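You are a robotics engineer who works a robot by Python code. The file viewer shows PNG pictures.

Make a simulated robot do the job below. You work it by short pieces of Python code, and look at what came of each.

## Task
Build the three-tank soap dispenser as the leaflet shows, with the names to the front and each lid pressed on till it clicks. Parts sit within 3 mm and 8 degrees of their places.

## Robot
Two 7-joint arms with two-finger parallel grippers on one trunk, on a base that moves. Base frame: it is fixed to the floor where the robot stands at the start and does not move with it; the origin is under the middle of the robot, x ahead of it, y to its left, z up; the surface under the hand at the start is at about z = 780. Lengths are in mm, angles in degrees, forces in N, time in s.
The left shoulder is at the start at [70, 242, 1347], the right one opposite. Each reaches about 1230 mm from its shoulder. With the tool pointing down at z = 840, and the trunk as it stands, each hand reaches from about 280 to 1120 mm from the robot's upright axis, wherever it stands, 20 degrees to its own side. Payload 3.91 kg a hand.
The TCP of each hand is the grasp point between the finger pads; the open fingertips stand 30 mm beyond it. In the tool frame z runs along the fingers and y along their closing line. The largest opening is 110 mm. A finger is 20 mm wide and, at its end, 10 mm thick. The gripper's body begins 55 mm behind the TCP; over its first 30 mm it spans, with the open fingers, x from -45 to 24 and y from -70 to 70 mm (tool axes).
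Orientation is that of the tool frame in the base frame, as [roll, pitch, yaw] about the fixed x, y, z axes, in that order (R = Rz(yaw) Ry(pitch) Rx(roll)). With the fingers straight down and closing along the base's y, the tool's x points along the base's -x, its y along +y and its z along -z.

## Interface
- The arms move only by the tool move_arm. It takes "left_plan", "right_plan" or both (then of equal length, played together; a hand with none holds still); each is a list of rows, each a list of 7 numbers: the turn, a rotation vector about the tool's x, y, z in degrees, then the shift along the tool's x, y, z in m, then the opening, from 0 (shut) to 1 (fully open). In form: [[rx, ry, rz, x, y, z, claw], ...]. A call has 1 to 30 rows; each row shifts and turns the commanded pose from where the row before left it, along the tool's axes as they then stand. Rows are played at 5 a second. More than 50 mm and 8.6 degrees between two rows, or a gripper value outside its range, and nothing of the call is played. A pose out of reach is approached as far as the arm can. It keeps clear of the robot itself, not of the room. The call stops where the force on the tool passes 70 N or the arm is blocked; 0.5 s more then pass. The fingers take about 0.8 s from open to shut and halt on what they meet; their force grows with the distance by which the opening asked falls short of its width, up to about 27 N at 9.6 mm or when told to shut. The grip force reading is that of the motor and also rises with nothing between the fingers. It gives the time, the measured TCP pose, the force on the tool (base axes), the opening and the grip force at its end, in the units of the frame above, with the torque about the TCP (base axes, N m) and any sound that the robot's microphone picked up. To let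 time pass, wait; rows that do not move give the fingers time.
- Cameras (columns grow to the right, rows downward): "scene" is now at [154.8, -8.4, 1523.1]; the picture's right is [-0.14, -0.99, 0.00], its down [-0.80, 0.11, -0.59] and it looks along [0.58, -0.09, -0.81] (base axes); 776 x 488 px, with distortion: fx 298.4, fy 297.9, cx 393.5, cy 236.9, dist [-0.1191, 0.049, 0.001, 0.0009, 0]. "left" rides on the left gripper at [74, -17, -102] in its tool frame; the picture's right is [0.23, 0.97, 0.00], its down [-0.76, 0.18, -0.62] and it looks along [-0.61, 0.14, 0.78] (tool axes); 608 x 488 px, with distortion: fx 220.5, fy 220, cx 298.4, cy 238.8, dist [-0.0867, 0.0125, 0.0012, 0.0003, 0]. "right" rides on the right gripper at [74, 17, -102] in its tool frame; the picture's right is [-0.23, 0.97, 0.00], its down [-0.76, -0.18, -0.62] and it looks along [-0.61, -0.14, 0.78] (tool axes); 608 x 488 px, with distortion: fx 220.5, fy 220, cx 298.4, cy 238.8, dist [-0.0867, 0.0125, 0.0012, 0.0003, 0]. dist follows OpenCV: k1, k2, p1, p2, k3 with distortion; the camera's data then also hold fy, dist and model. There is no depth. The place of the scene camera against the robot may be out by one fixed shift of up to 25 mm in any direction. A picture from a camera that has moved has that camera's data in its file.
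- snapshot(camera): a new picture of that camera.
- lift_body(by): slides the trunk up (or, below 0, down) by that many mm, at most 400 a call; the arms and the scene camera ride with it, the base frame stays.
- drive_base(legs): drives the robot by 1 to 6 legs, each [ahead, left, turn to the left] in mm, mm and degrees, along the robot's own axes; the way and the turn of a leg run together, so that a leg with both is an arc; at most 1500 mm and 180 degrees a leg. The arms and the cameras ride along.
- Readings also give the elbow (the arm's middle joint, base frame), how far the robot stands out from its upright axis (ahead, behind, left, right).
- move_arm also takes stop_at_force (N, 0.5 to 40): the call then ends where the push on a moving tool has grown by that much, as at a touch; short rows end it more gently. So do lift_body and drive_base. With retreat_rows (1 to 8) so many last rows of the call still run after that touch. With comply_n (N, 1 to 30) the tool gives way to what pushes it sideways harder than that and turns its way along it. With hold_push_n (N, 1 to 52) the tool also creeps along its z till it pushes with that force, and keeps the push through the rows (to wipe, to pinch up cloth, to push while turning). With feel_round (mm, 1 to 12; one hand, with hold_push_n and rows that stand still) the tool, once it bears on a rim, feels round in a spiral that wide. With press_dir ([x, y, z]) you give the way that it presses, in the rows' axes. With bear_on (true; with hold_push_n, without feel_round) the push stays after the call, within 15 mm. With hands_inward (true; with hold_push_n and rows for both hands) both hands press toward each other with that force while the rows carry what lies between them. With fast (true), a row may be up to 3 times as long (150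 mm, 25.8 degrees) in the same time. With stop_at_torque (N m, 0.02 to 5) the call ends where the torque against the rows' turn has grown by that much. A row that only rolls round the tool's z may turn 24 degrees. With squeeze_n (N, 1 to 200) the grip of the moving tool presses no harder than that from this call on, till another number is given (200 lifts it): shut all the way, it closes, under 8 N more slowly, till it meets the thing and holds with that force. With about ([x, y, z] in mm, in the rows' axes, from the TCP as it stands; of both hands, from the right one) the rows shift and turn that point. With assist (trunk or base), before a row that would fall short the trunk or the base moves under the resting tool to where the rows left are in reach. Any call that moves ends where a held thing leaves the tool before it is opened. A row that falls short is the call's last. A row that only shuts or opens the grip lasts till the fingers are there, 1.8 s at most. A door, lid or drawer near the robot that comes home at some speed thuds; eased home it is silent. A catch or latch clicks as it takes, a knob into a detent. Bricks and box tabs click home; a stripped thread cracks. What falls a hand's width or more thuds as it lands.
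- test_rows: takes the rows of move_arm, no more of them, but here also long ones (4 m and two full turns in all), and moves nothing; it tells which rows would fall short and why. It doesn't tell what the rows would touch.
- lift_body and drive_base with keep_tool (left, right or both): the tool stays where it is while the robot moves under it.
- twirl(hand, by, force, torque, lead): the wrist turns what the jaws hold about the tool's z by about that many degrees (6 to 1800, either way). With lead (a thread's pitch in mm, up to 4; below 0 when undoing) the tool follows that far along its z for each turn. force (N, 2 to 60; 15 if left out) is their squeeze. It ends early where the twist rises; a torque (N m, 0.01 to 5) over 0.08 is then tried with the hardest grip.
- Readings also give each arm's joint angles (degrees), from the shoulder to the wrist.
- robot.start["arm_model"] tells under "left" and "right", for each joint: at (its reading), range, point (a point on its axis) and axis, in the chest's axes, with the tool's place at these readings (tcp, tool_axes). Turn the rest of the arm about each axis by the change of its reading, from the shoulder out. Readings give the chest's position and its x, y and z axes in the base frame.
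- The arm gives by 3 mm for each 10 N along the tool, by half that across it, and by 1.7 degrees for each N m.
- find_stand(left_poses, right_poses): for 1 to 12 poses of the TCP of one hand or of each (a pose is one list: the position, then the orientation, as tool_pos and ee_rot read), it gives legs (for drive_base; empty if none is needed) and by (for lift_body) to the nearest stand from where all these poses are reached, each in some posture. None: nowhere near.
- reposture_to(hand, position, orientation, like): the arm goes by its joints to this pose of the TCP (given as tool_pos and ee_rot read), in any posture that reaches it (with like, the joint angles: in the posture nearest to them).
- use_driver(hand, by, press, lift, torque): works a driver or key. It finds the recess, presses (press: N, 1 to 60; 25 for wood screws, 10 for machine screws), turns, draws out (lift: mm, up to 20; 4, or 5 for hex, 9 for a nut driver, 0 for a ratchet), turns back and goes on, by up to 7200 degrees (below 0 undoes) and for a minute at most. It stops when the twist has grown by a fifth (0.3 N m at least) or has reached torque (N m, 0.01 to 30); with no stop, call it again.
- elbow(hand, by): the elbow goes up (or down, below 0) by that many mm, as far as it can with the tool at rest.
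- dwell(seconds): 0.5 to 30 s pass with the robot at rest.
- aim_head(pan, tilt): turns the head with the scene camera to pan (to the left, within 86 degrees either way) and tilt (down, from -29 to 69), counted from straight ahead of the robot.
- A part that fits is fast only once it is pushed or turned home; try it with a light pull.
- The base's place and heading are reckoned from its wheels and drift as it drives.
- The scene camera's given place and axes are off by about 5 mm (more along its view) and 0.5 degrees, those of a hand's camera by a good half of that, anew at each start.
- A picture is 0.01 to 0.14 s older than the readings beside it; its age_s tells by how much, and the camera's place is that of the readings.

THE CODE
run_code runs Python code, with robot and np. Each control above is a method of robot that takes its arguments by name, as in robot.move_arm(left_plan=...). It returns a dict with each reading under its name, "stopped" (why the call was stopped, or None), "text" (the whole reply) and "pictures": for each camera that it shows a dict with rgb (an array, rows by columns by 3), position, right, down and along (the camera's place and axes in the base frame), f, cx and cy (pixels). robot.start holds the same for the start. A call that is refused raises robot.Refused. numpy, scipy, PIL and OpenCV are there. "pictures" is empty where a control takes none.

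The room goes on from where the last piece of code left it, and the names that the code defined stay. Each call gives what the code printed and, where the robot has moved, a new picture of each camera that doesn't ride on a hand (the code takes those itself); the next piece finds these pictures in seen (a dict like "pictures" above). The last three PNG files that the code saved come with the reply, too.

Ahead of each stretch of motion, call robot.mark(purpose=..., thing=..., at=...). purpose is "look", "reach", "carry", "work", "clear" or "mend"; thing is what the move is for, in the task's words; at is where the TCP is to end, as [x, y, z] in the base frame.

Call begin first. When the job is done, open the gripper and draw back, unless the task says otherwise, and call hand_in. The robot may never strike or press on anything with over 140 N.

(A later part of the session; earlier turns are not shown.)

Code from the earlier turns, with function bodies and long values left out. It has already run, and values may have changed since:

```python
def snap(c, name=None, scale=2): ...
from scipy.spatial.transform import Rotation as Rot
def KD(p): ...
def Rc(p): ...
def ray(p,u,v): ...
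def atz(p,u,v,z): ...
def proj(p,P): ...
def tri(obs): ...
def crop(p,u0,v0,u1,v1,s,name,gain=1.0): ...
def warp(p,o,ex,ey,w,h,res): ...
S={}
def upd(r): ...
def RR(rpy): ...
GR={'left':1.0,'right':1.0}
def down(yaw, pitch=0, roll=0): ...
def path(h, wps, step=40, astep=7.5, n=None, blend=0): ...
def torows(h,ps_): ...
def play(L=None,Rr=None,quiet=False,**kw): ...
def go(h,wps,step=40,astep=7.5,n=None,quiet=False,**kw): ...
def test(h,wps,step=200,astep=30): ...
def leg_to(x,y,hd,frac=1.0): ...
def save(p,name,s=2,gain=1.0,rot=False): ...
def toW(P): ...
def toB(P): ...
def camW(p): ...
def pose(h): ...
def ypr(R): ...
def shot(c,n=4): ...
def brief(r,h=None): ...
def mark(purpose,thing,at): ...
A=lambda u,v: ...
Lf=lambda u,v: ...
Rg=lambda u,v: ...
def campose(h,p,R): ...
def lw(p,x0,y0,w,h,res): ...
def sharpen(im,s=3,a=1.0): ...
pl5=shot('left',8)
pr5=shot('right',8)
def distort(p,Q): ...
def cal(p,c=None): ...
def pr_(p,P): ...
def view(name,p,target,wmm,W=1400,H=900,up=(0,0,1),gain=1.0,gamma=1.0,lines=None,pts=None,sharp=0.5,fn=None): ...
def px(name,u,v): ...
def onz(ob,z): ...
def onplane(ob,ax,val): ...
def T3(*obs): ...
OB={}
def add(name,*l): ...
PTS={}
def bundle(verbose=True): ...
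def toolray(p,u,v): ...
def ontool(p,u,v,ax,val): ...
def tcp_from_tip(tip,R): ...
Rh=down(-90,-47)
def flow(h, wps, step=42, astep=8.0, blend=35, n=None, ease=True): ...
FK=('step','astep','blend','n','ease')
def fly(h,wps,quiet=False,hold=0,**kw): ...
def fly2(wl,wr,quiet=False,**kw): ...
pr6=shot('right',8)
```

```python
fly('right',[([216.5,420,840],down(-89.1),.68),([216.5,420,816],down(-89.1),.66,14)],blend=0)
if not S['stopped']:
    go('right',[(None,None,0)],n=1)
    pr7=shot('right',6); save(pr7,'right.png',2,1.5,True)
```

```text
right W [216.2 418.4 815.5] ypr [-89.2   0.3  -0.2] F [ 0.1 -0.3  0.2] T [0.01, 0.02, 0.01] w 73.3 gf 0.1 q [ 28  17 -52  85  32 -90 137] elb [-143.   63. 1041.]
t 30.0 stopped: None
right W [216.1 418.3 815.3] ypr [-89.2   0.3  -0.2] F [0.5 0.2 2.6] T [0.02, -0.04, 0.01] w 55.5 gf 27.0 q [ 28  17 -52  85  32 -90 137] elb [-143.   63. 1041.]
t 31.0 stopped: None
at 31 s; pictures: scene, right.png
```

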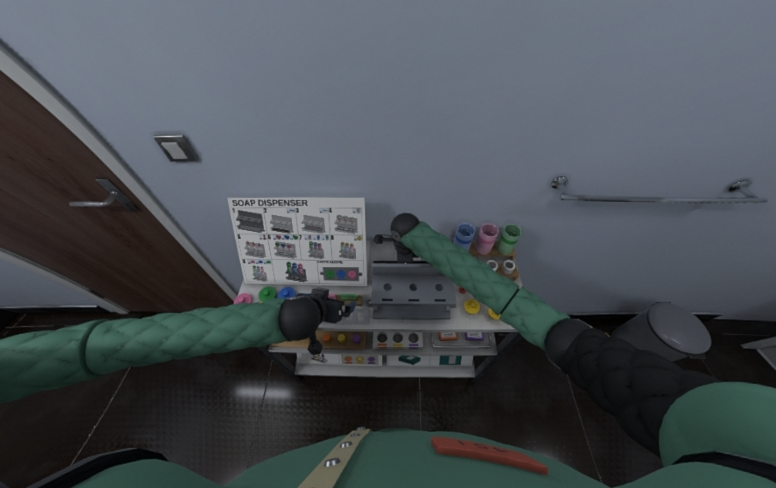

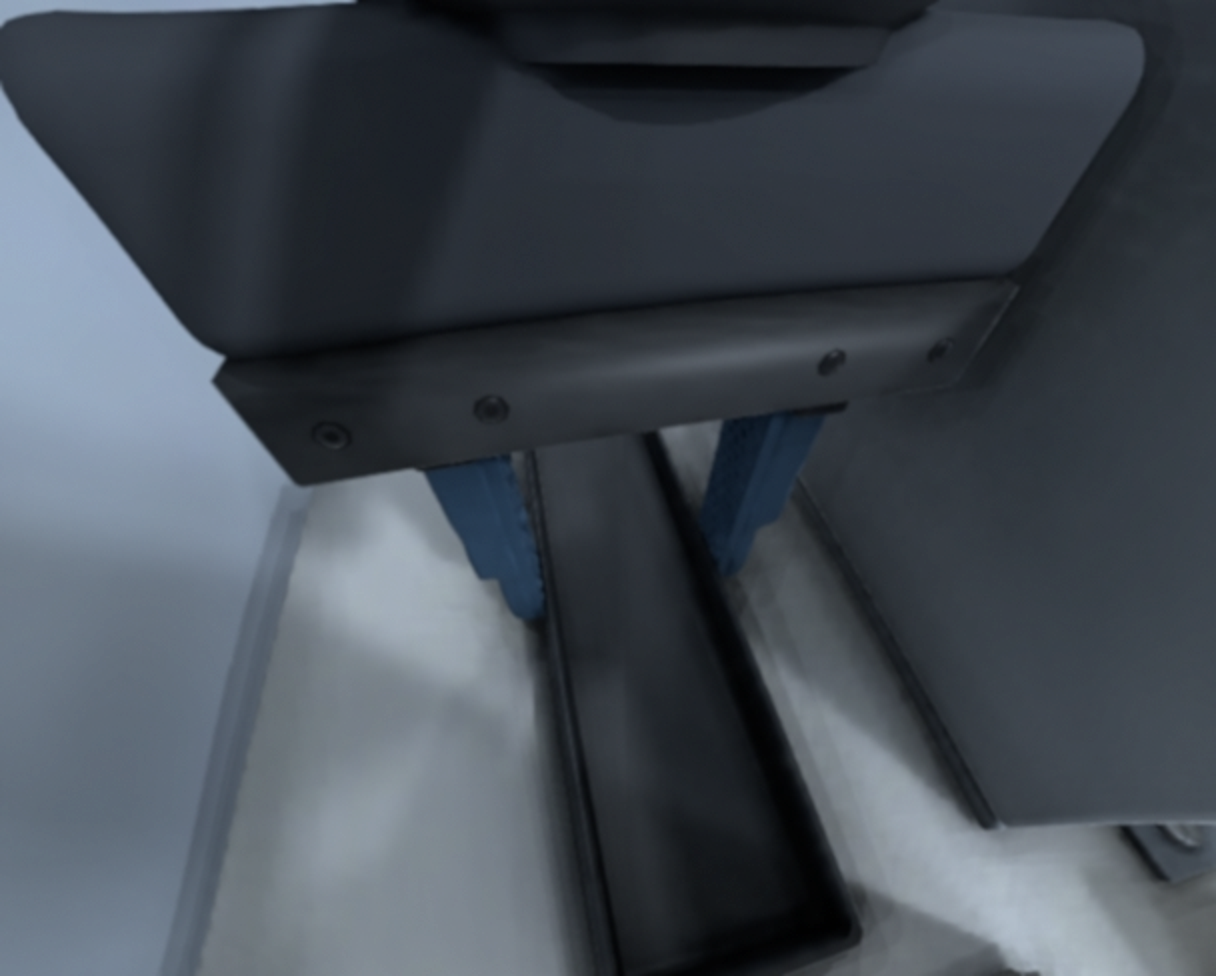

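```python
mark('carry','drip tray',[66,396,927])
fly('right',[([216,418,1000],down(-89.2),0),([66,396,1000],down(-90),0),([66,396,936],down(-90),0,25)],blend=35)
pr8=shot('right',6); save(pr8,'right.png',2,1.5,True)
if not S['stopped']:
    p,R=pose('right')
    r=go('right',[([p[0],p[1],922],None,0)],step=2,stop_at_force=3)
    pr9=shot('right',6); pl9=shot('left',6); save(pl9,'left.png',2,1,True)
```

```text
right W [ 66.1 396.8 936. ] ypr [-89.7  -0.3   0.3] F [-0.7 -0.7 -1.1] T [-0.01, 0.02, 0.0] w 55.5 gf 27.3 q [  20   26  -52  114   33 -104  148] elb [-213.  -15. 1034.]
t 33.6 stopped: None
right W [ 67.5 395.6 929.3] ypr [-89.8  -0.2   0.3] F [-0.6  0.4  1.2] T [-0.17, 0.07, 0.02] w 55.5 gf 26.4 q [  20   26  -52  114   32 -103  148] elb [-213.  -19. 1033.]
t 35.3 stopped: stopped in row 6 (right hand): the force on the tool changed by as much as was asked; the commanded pose now lies on the row's line, as far along as the tool got
  > stopped in row 6 (right hand): the force on the tool changed by as much as was asked; the commanded pose now lies on the row's line, as far along as the tool got
at 35 s; pictures: scene, right.png, left.png
```

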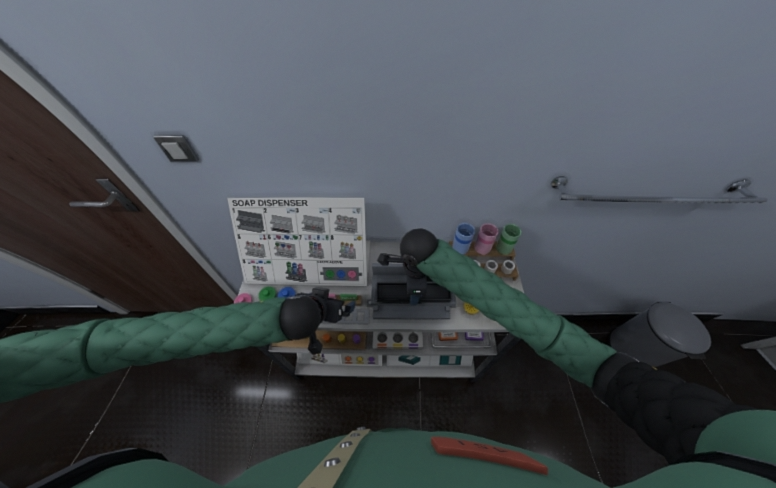

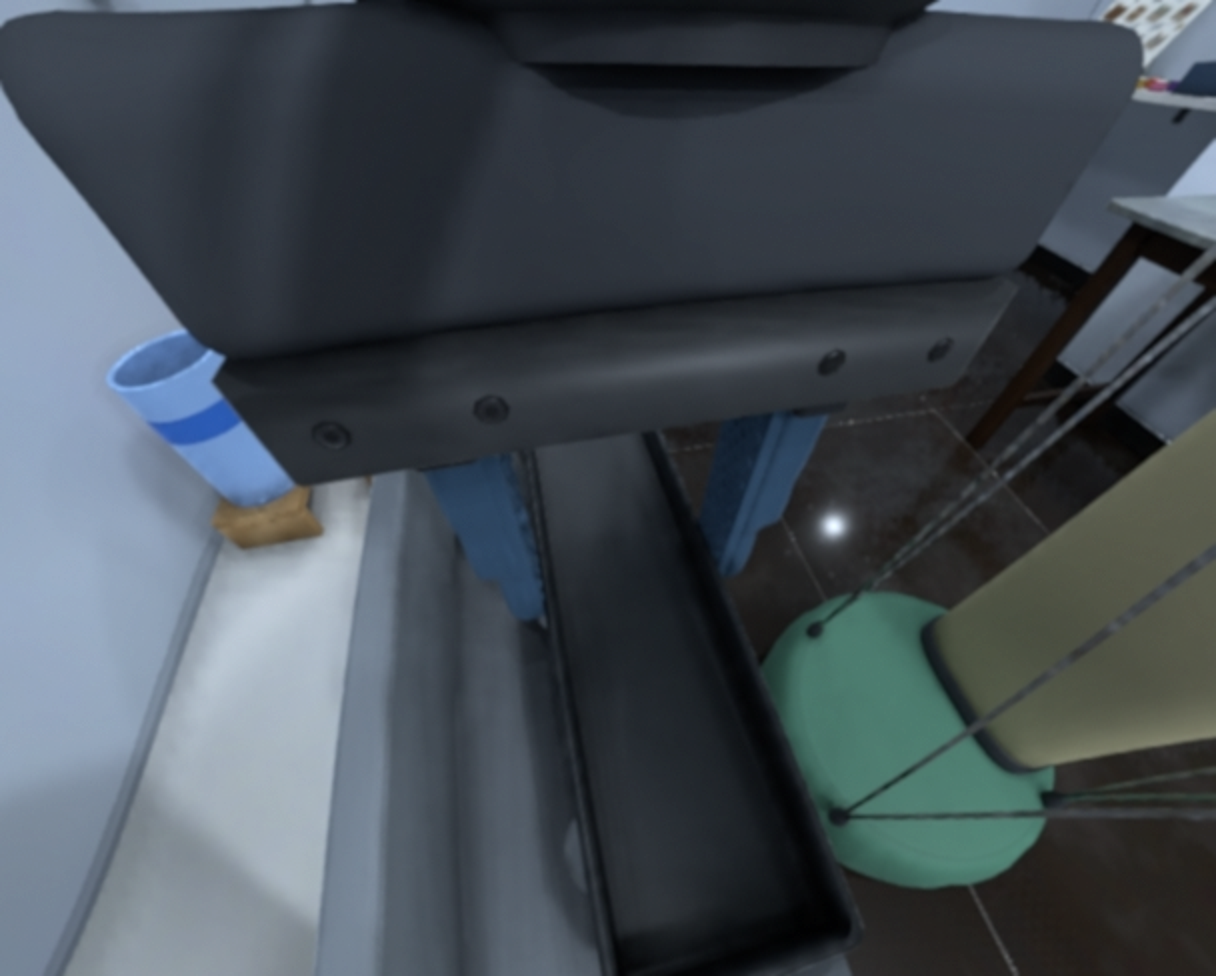

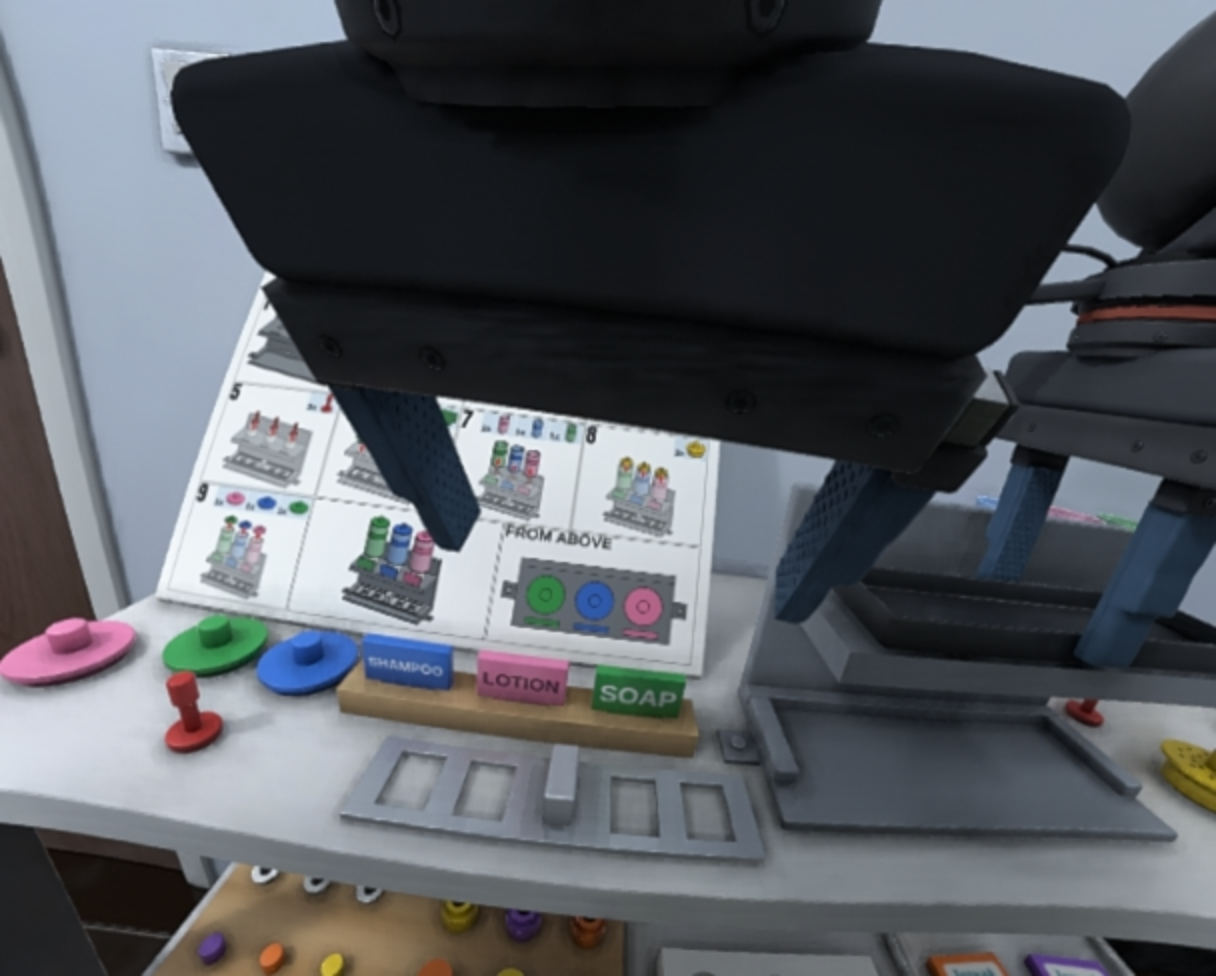

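```python
view('l9t',pl9,[66,430,905],200,1500,900,gain=1.6,gamma=.7,sharp=.4)
view('r9t',pr9,[66,470,900],130,1200,900,up=(1,0,0),gain=1.8,gamma=.7,sharp=.4)
print(pl9['tool'][0],pl5['tool'][0],ypr(pl9['tool'][1]),ypr(pl5['tool'][1]))
```

```text
[ 10.1 622.  949.7] [  9.6 622.2 949.6] [-10.3  34.8   0.3] [-10.   35.   -0.2]
at 35 s; pictures: l9t.png, r9t.png
```

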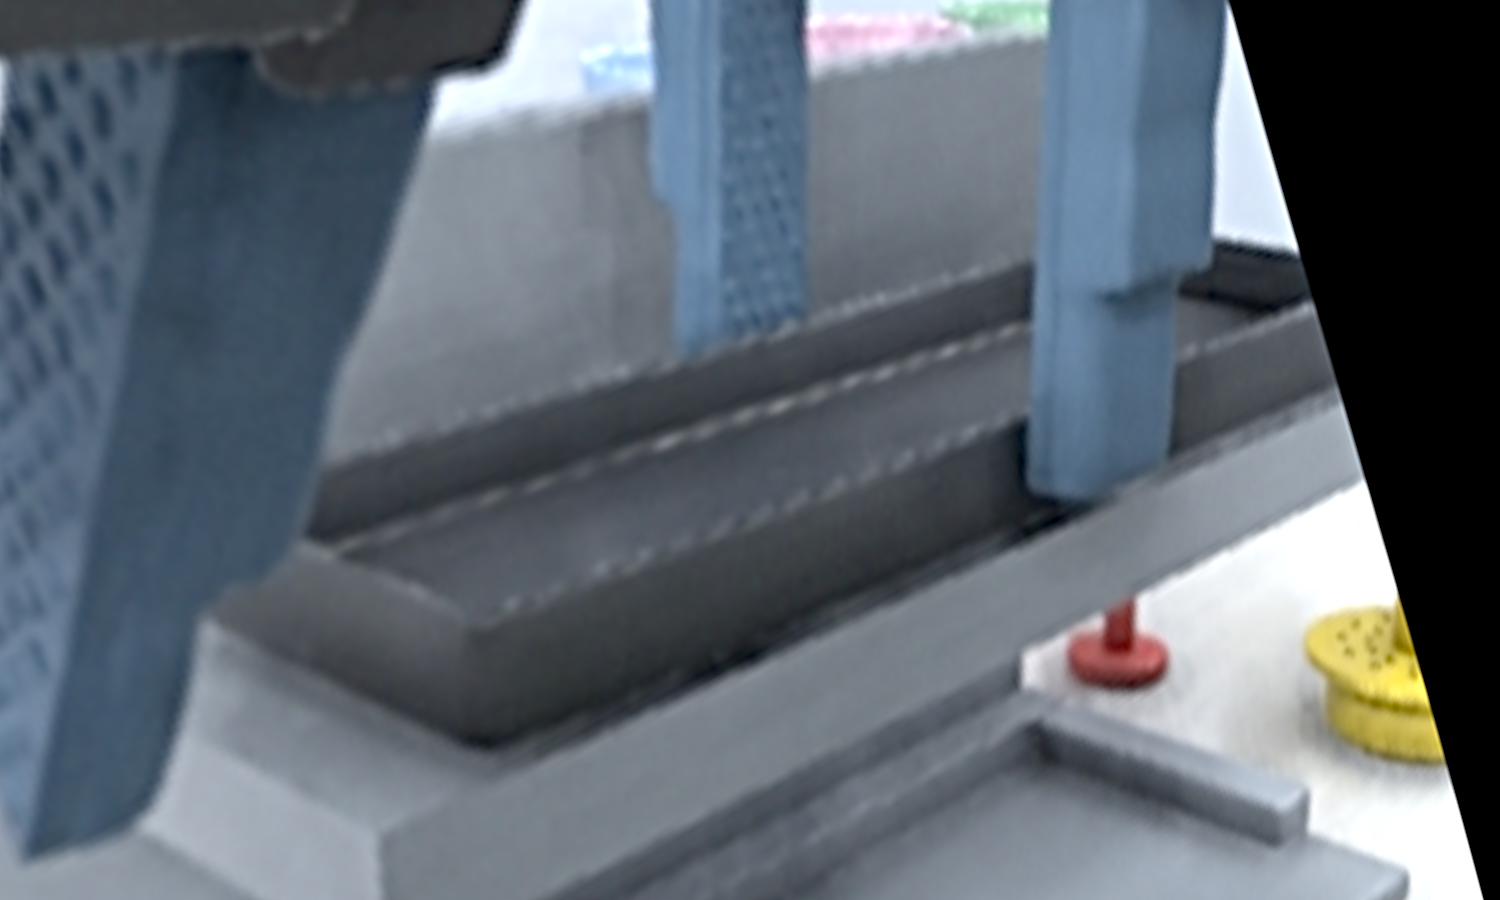

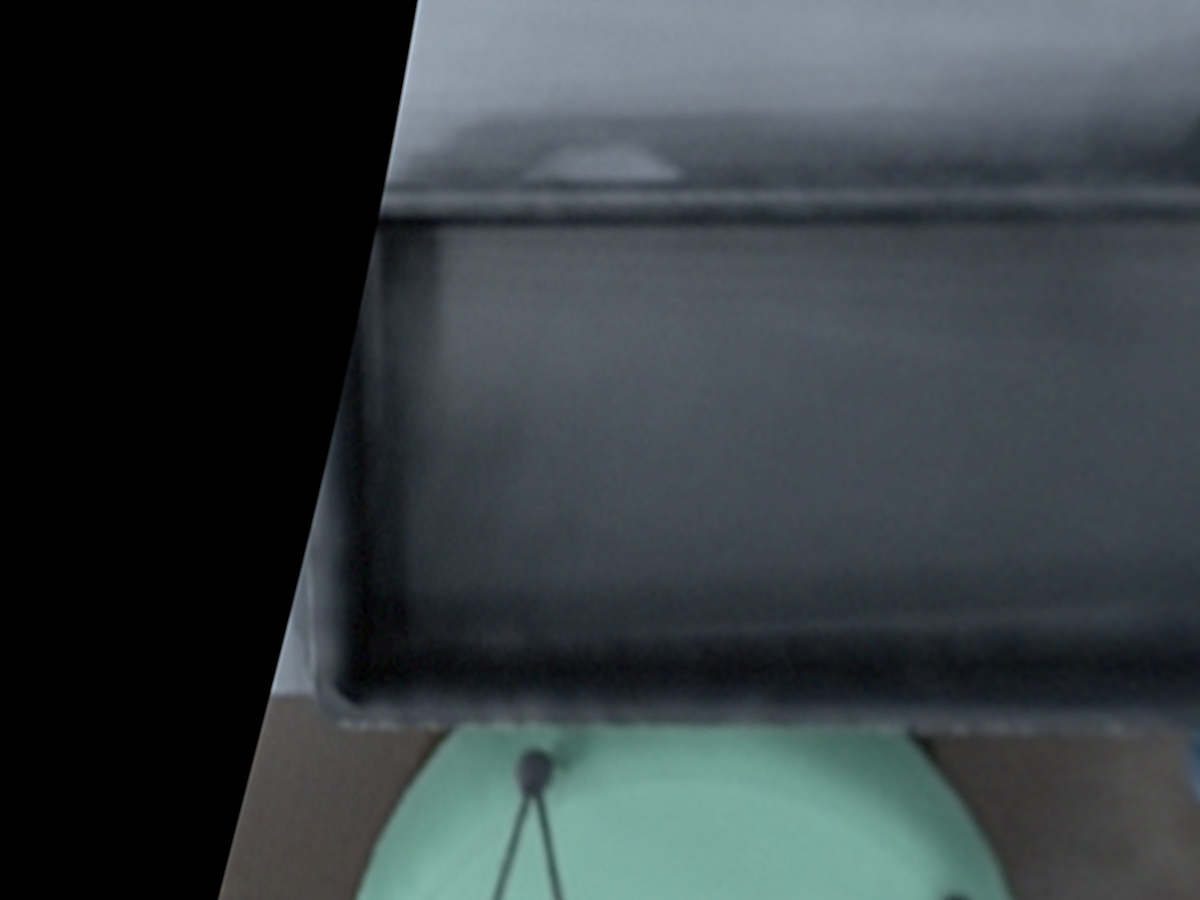

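```python
xf=67.5-28
print('FL top',onplane(px('l9t',476,628),0,xf),'FL bottom',onplane(px('l9t',486,745),0,xf))
print('rear wall top',onplane(px('l9t',700,358),0,67.5+26),'floor',onplane(px('l9t',705,425),0,67.5+25))
print('finger tip corner',onplane(px('l9t',1030,493),0,xf),'step',onplane(px('l9t',1130,290),0,xf-15))
print('deckFL',onz(px('l9t',378,838),893.5))
print('r9: FL corner',onz(px('r9t',322,728),909), 'rear outer',onz(px('r9t',800,186),909),'rear inner',onz(px('r9t',800,214),909),'front outer',onz(px('r9t',800,731),909))
print(T3(px('r9t',322,728),px('l9t',476,628)))
```

```text
FL top [ 39.5 499.  908.7] FL bottom [ 39.5 498.3 895.3]
rear wall top [ 93.5 411.5 908.5] floor [ 92.5 411.6 898.4]
finger tip corner [ 39.5 403.  898.4] step [ 24.5 404.7 929.4]
deckFL [ 34.5 516.2 893.5]
r9: FL corner [ 37.7 498.9 909. ] rear outer [ 93.4 450.2 909. ] rear inner [ 90.7 450.1 909. ] front outer [ 37.9 449.  909. ]
(array([ 38.1, 499.3, 909.3]), [array([ 0.2, -1.6]), array([-0.7, -0.3])])
at 35 s; pictures: none, as the robot has not moved
```

```python
mark('reach','drip tray',tcp_from_tip([40.3,315,906.5],Rh))
p,R=pose('right')
P=path('right',[(p,R,.66)],n=1); P+=[P[-1]]
GR['right']=.66
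P+=flow('right',[([p[0],p[1],956],down(-90),.66),(tcp_from_tip([40.3,315,932],Rh),Rh,.17),(tcp_from_tip([40.3,315,915],Rh),Rh,.17,12)],blend=10)
play(Rr=P)
pr10=shot('right',6); save(pr10,'right.png',2,1.5,True)
print(pose('right')[0]+pose('right')[1].apply([0,0,30]))
view('r10t',pr10,[60,330,900],150,1200,900,up=(1,0,0),gain=1.6,gamma=.7,sharp=.4)
```

```text
right W [ 38.8 291.7 933.9] ypr [-90.4 -46.9  -0.4] F [ 0.6 -0.   0.9] T [-0.0, 0.02, -0.04] w 18.0 gf 0.0 q [ -1  38 -26 116  72 -68 120] elb [-379. -129. 1055.]
t 38.7 stopped: None
[ 38.8 313.6 913.4]
at 39 s; pictures: scene, right.png, r10t.png
```

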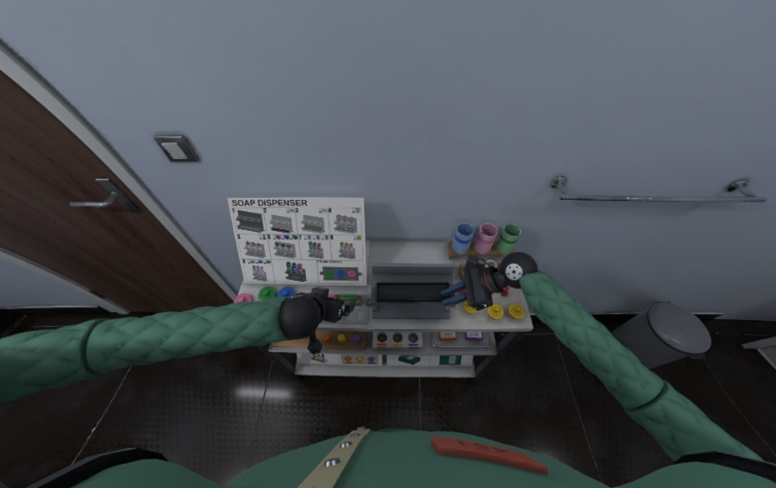

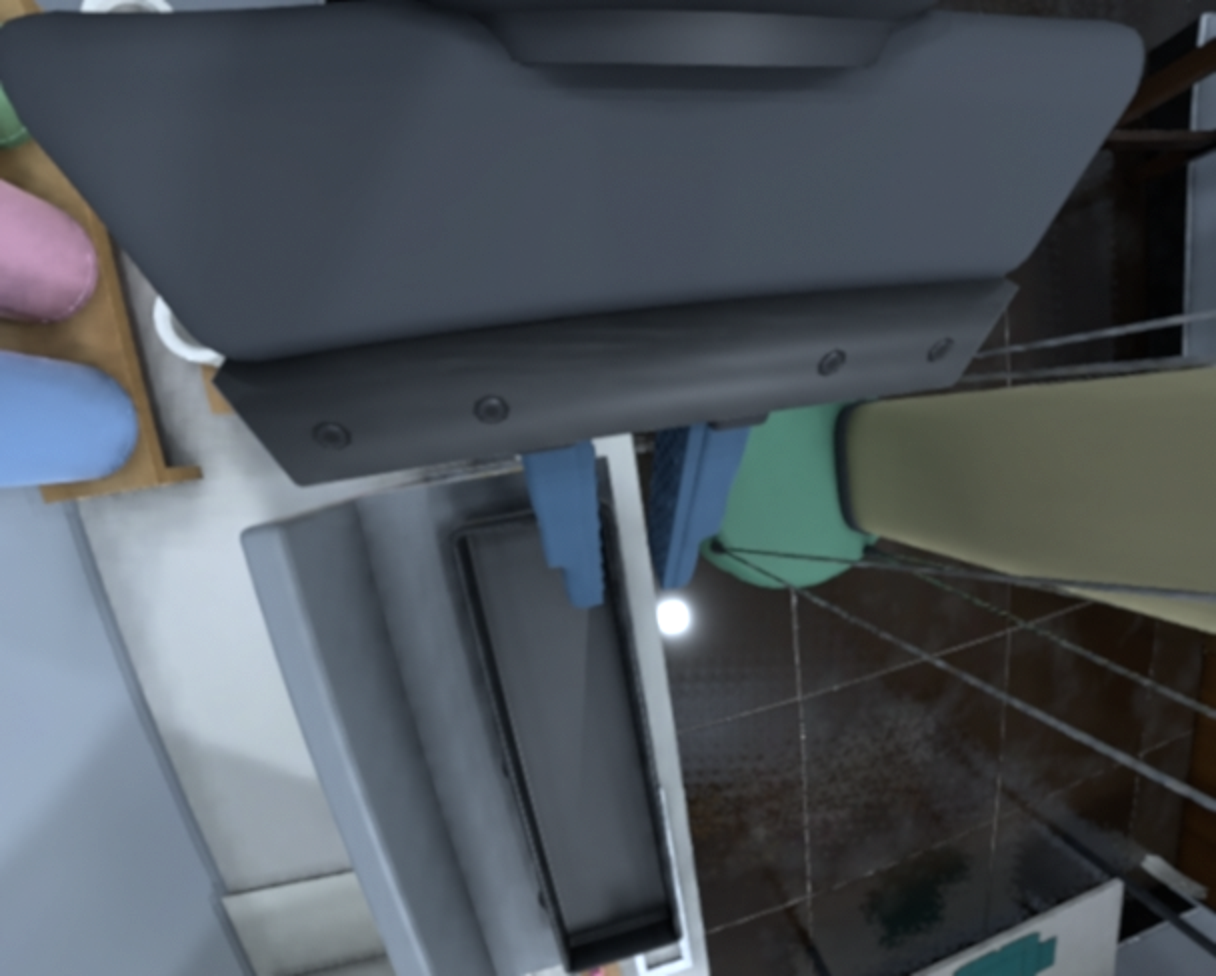

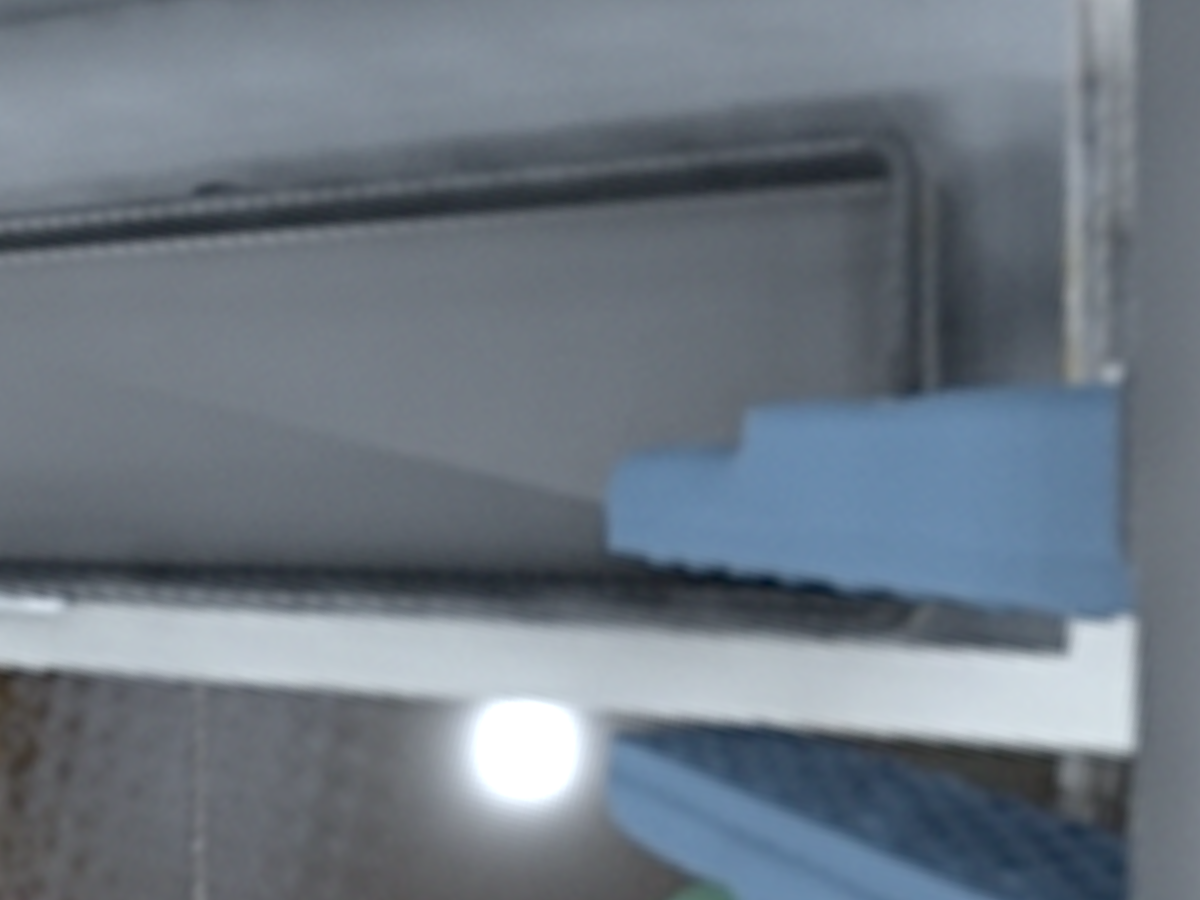

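```python
print('rear-right',onz(px('r10t',912,138),909),'front',onz(px('r10t',800,632),909),onz(px('r10t',100,603),909),'deck corner',onz(px('r10t',1067,652),894))
def tip(h): p,R=pose(h); return p+R.apply([0,0,30])
r=go('right',[(tcp_from_tip([39.8,315,906.3],Rh),Rh,.17)],step=2.5,stop_at_force=3); print(tip('right'))
r=go('right',[(None,None,0)],n=1); print(tip('right'))
pr11=shot('right',6); save(pr11,'right.png',2,1.5,True)
```

```text
rear-right [ 93.5 289.9 909. ] front [ 39.7 302.3 909. ] [ 38.9 401.3 909. ] deck corner [ 37.  275.1 894. ]
right W [ 39.1 294.4 927.3] ypr [-90.1 -47.5   0.2] F [ 0.4 -0.8  0.2] T [-0.02, -0.05, -0.01] w 18.0 gf 0.0 q [ -1  37 -26 115  72 -67 119] elb [-382. -123. 1051.]
t 39.8 stopped: None
[ 39.2 316.5 907. ]
right W [ 39.2 293.8 927. ] ypr [-90.2 -47.5   0.2] F [-0.8 -0.9  0.7] T [0.02, 0.02, 0.0] w 1.9 gf 26.8 q [ -1  37 -26 115  72 -67 119] elb [-382. -123. 1051.]
t 40.4 stopped: None
[ 39.3 316.  906.7]
at 40 s; pictures: scene, right.png
```

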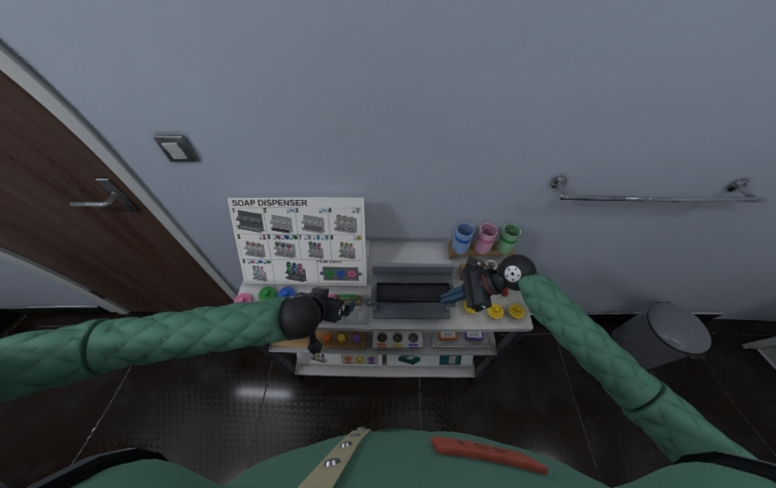

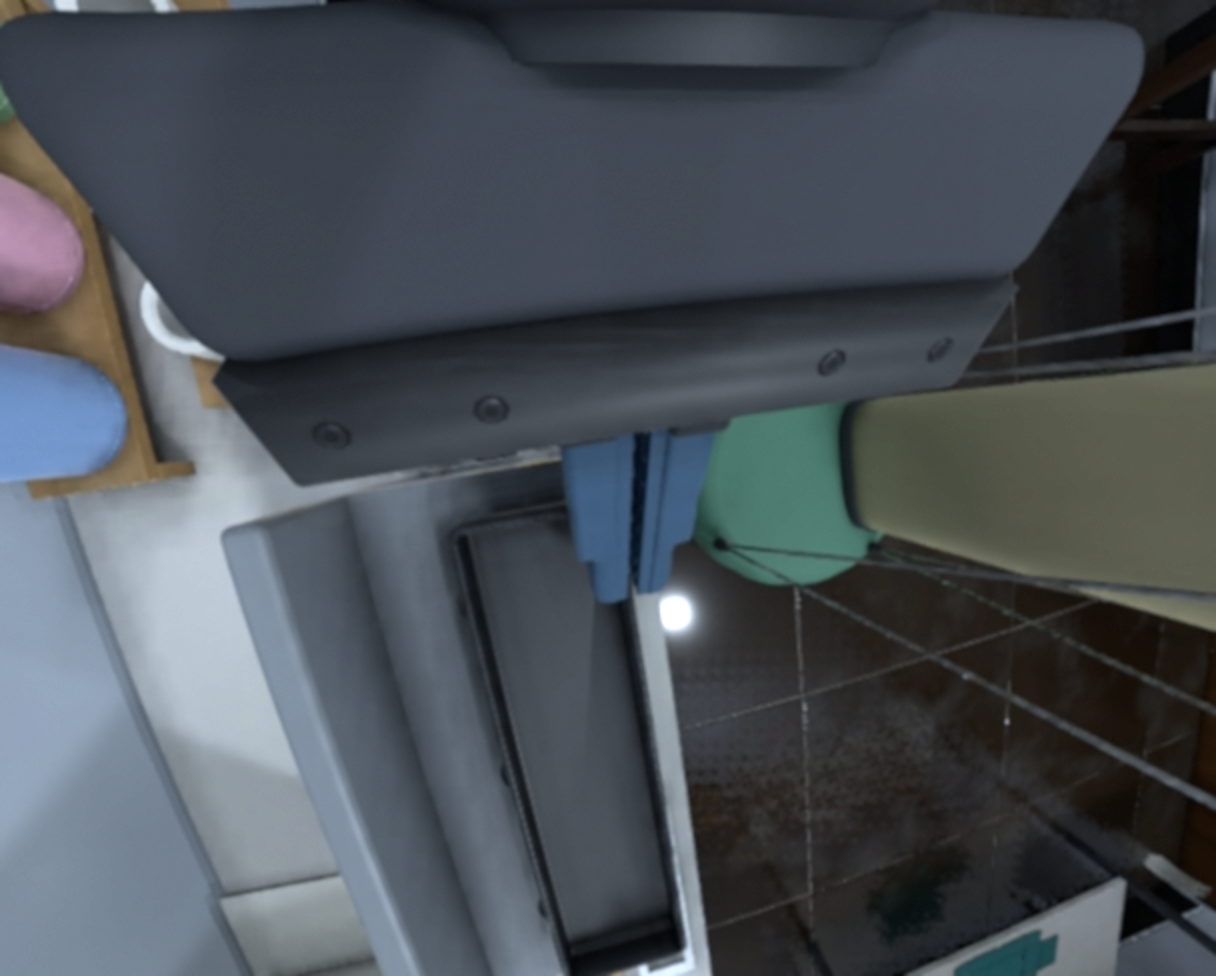

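```python
mark('carry','drip tray',tcp_from_tip([62,317,801],Rh))
Rt=pose('right')[1]
r=go('right',[(tcp_from_tip([33,316,915],Rt),Rt,0)],step=6); print(tip('right'))
pr12=shot('right',6); pl12=shot('left',6)
view('l12t',pl12,[66,430,905],200,1500,900,gain=1.6,gamma=.7,sharp=.4)
view('r12t',pr12,[60,395,910],260,1500,700,up=(1,0,0),gain=1.6,gamma=.7,sharp=.4)
view('r11t',pr11,[66,395,902],260,1500,700,up=(1,0,0),gain=1.6,gamma=.7,sharp=.4)
```

```text
right W [ 32.7 294.6 936.6] ypr [-90.1 -47.1   0.1] F [ 0.5 -0.  -0.6] T [-0.07, 0.02, 0.02] w 1.9 gf 26.9 q [ -2  38 -26 117  72 -68 120] elb [-386. -129. 1057.]
t 41.2 stopped: None
[ 32.8 316.6 916.2]
at 41 s; pictures: scene, l12t.png, r12t.png, r11t.png
```

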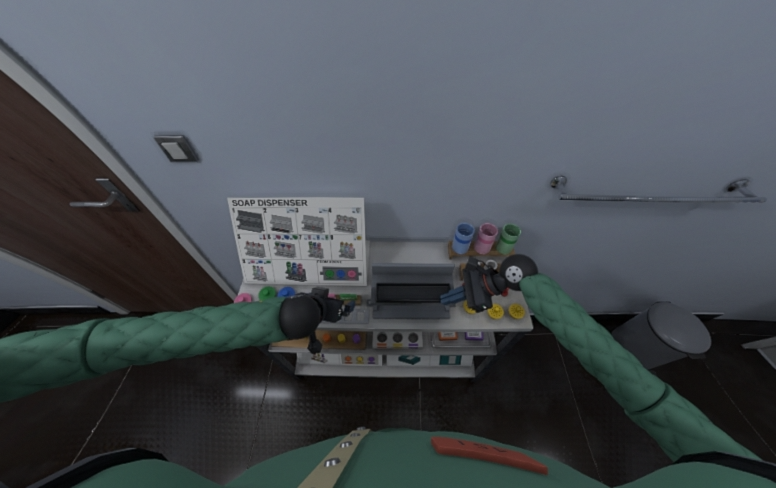

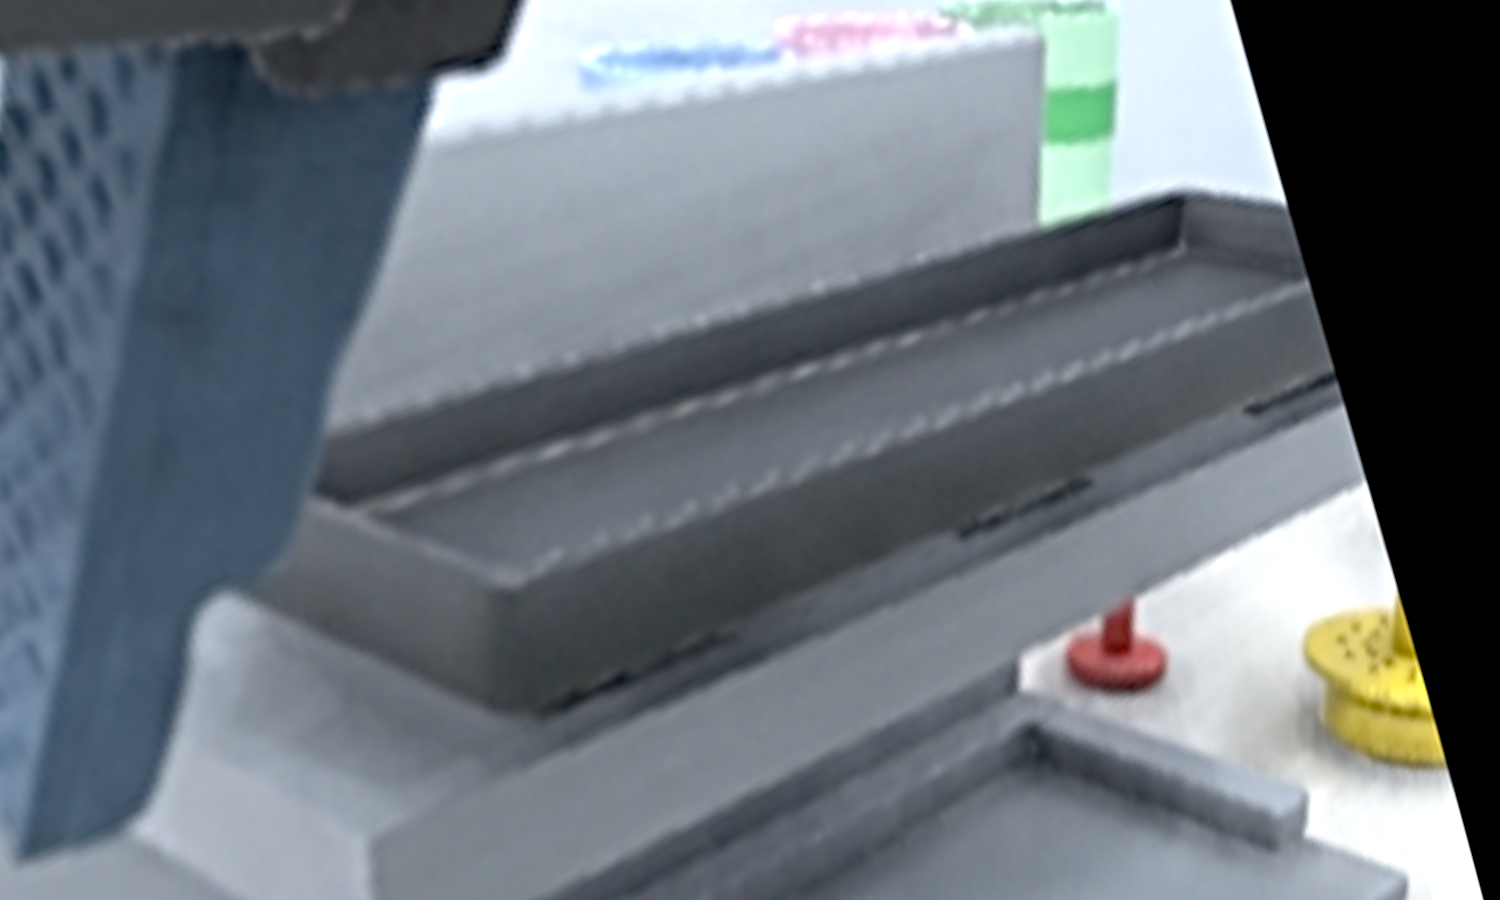

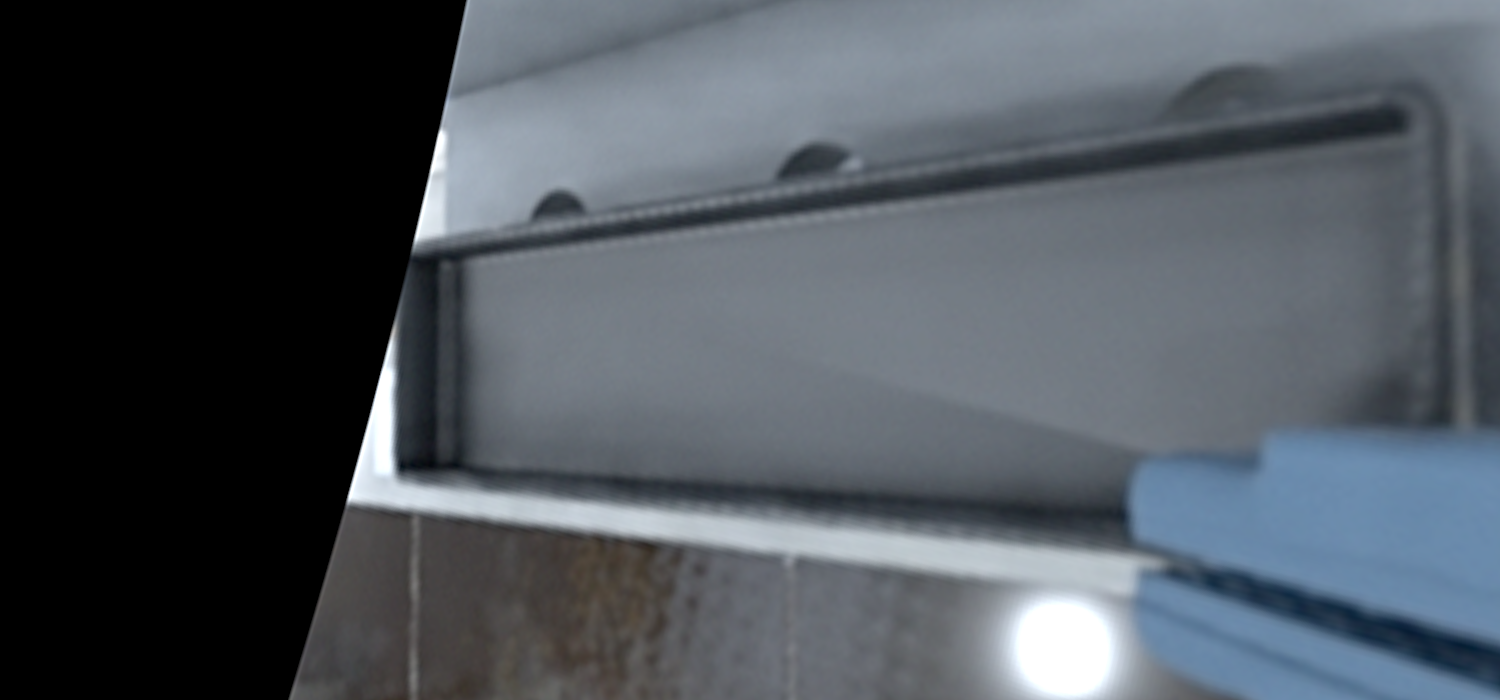

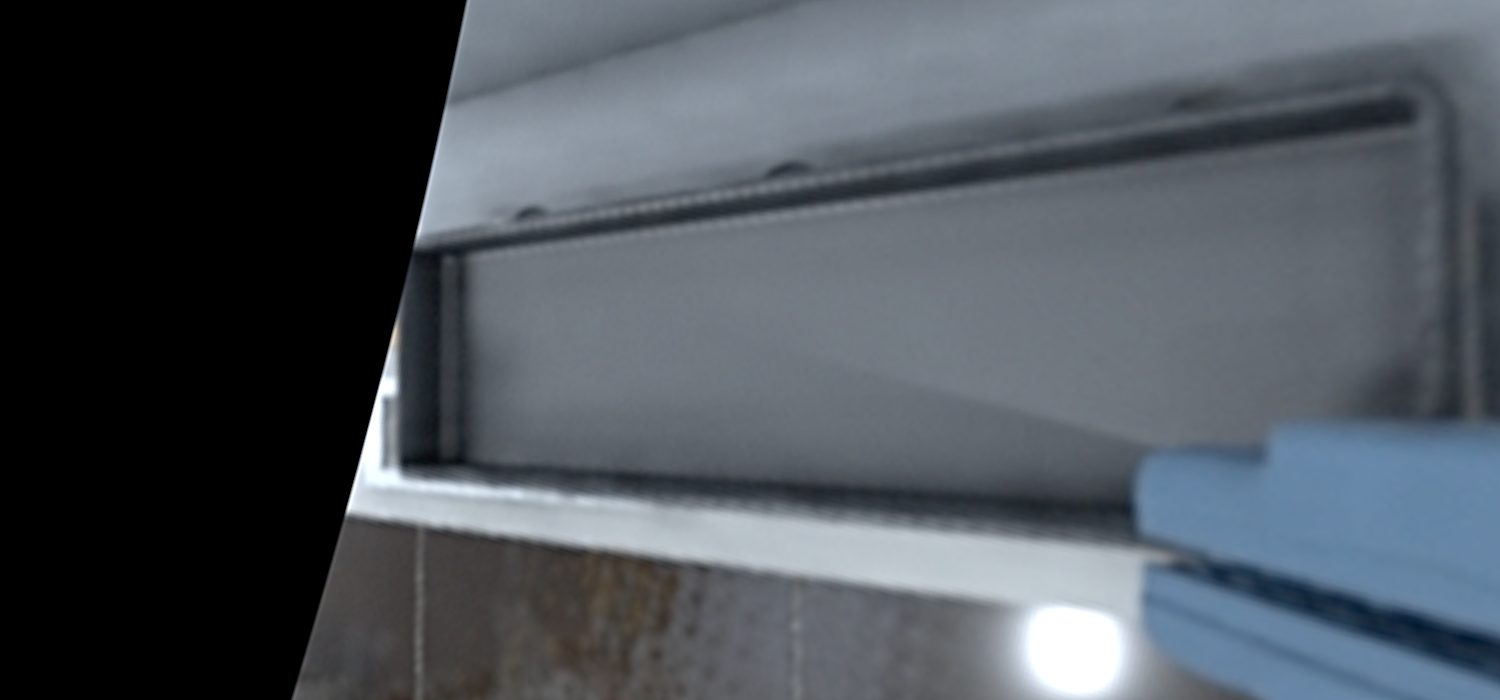

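```python
Rt=down(-90,-47.5)
fly('right',[(tcp_from_tip([-32,316.5,916],Rt),Rt,0,25),(tcp_from_tip([-32,317,806],Rt),Rt,0,30),(tcp_from_tip([-2,317,805],Rt),Rt,0,15)],blend=14); print(tip('right'))
pr13=shot('right',6); pl13=shot('left',6)
view('l13t',pl13,[50,420,800],240,1500,900,gain=1.3,gamma=.8,sharp=.4)
view('r13t',pr13,[40,380,800],280,1500,800,up=(1,0,0),gain=1.6,gamma=.7,sharp=.4)
```

```text
right W [ -2.  294.2 824.6] ypr [-89.8 -47.6  -0. ] F [-0.9 -0.3 -1.7] T [-0.06, 0.02, 0.0] w 1.9 gf 27.0 q [ -6  35 -29 108  71 -61 110] elb [-425. -109. 1042.]
t 43.5 stopped: None
[ -2.1 316.4 804.4]
at 43 s; pictures: scene, l13t.png, r13t.png
```

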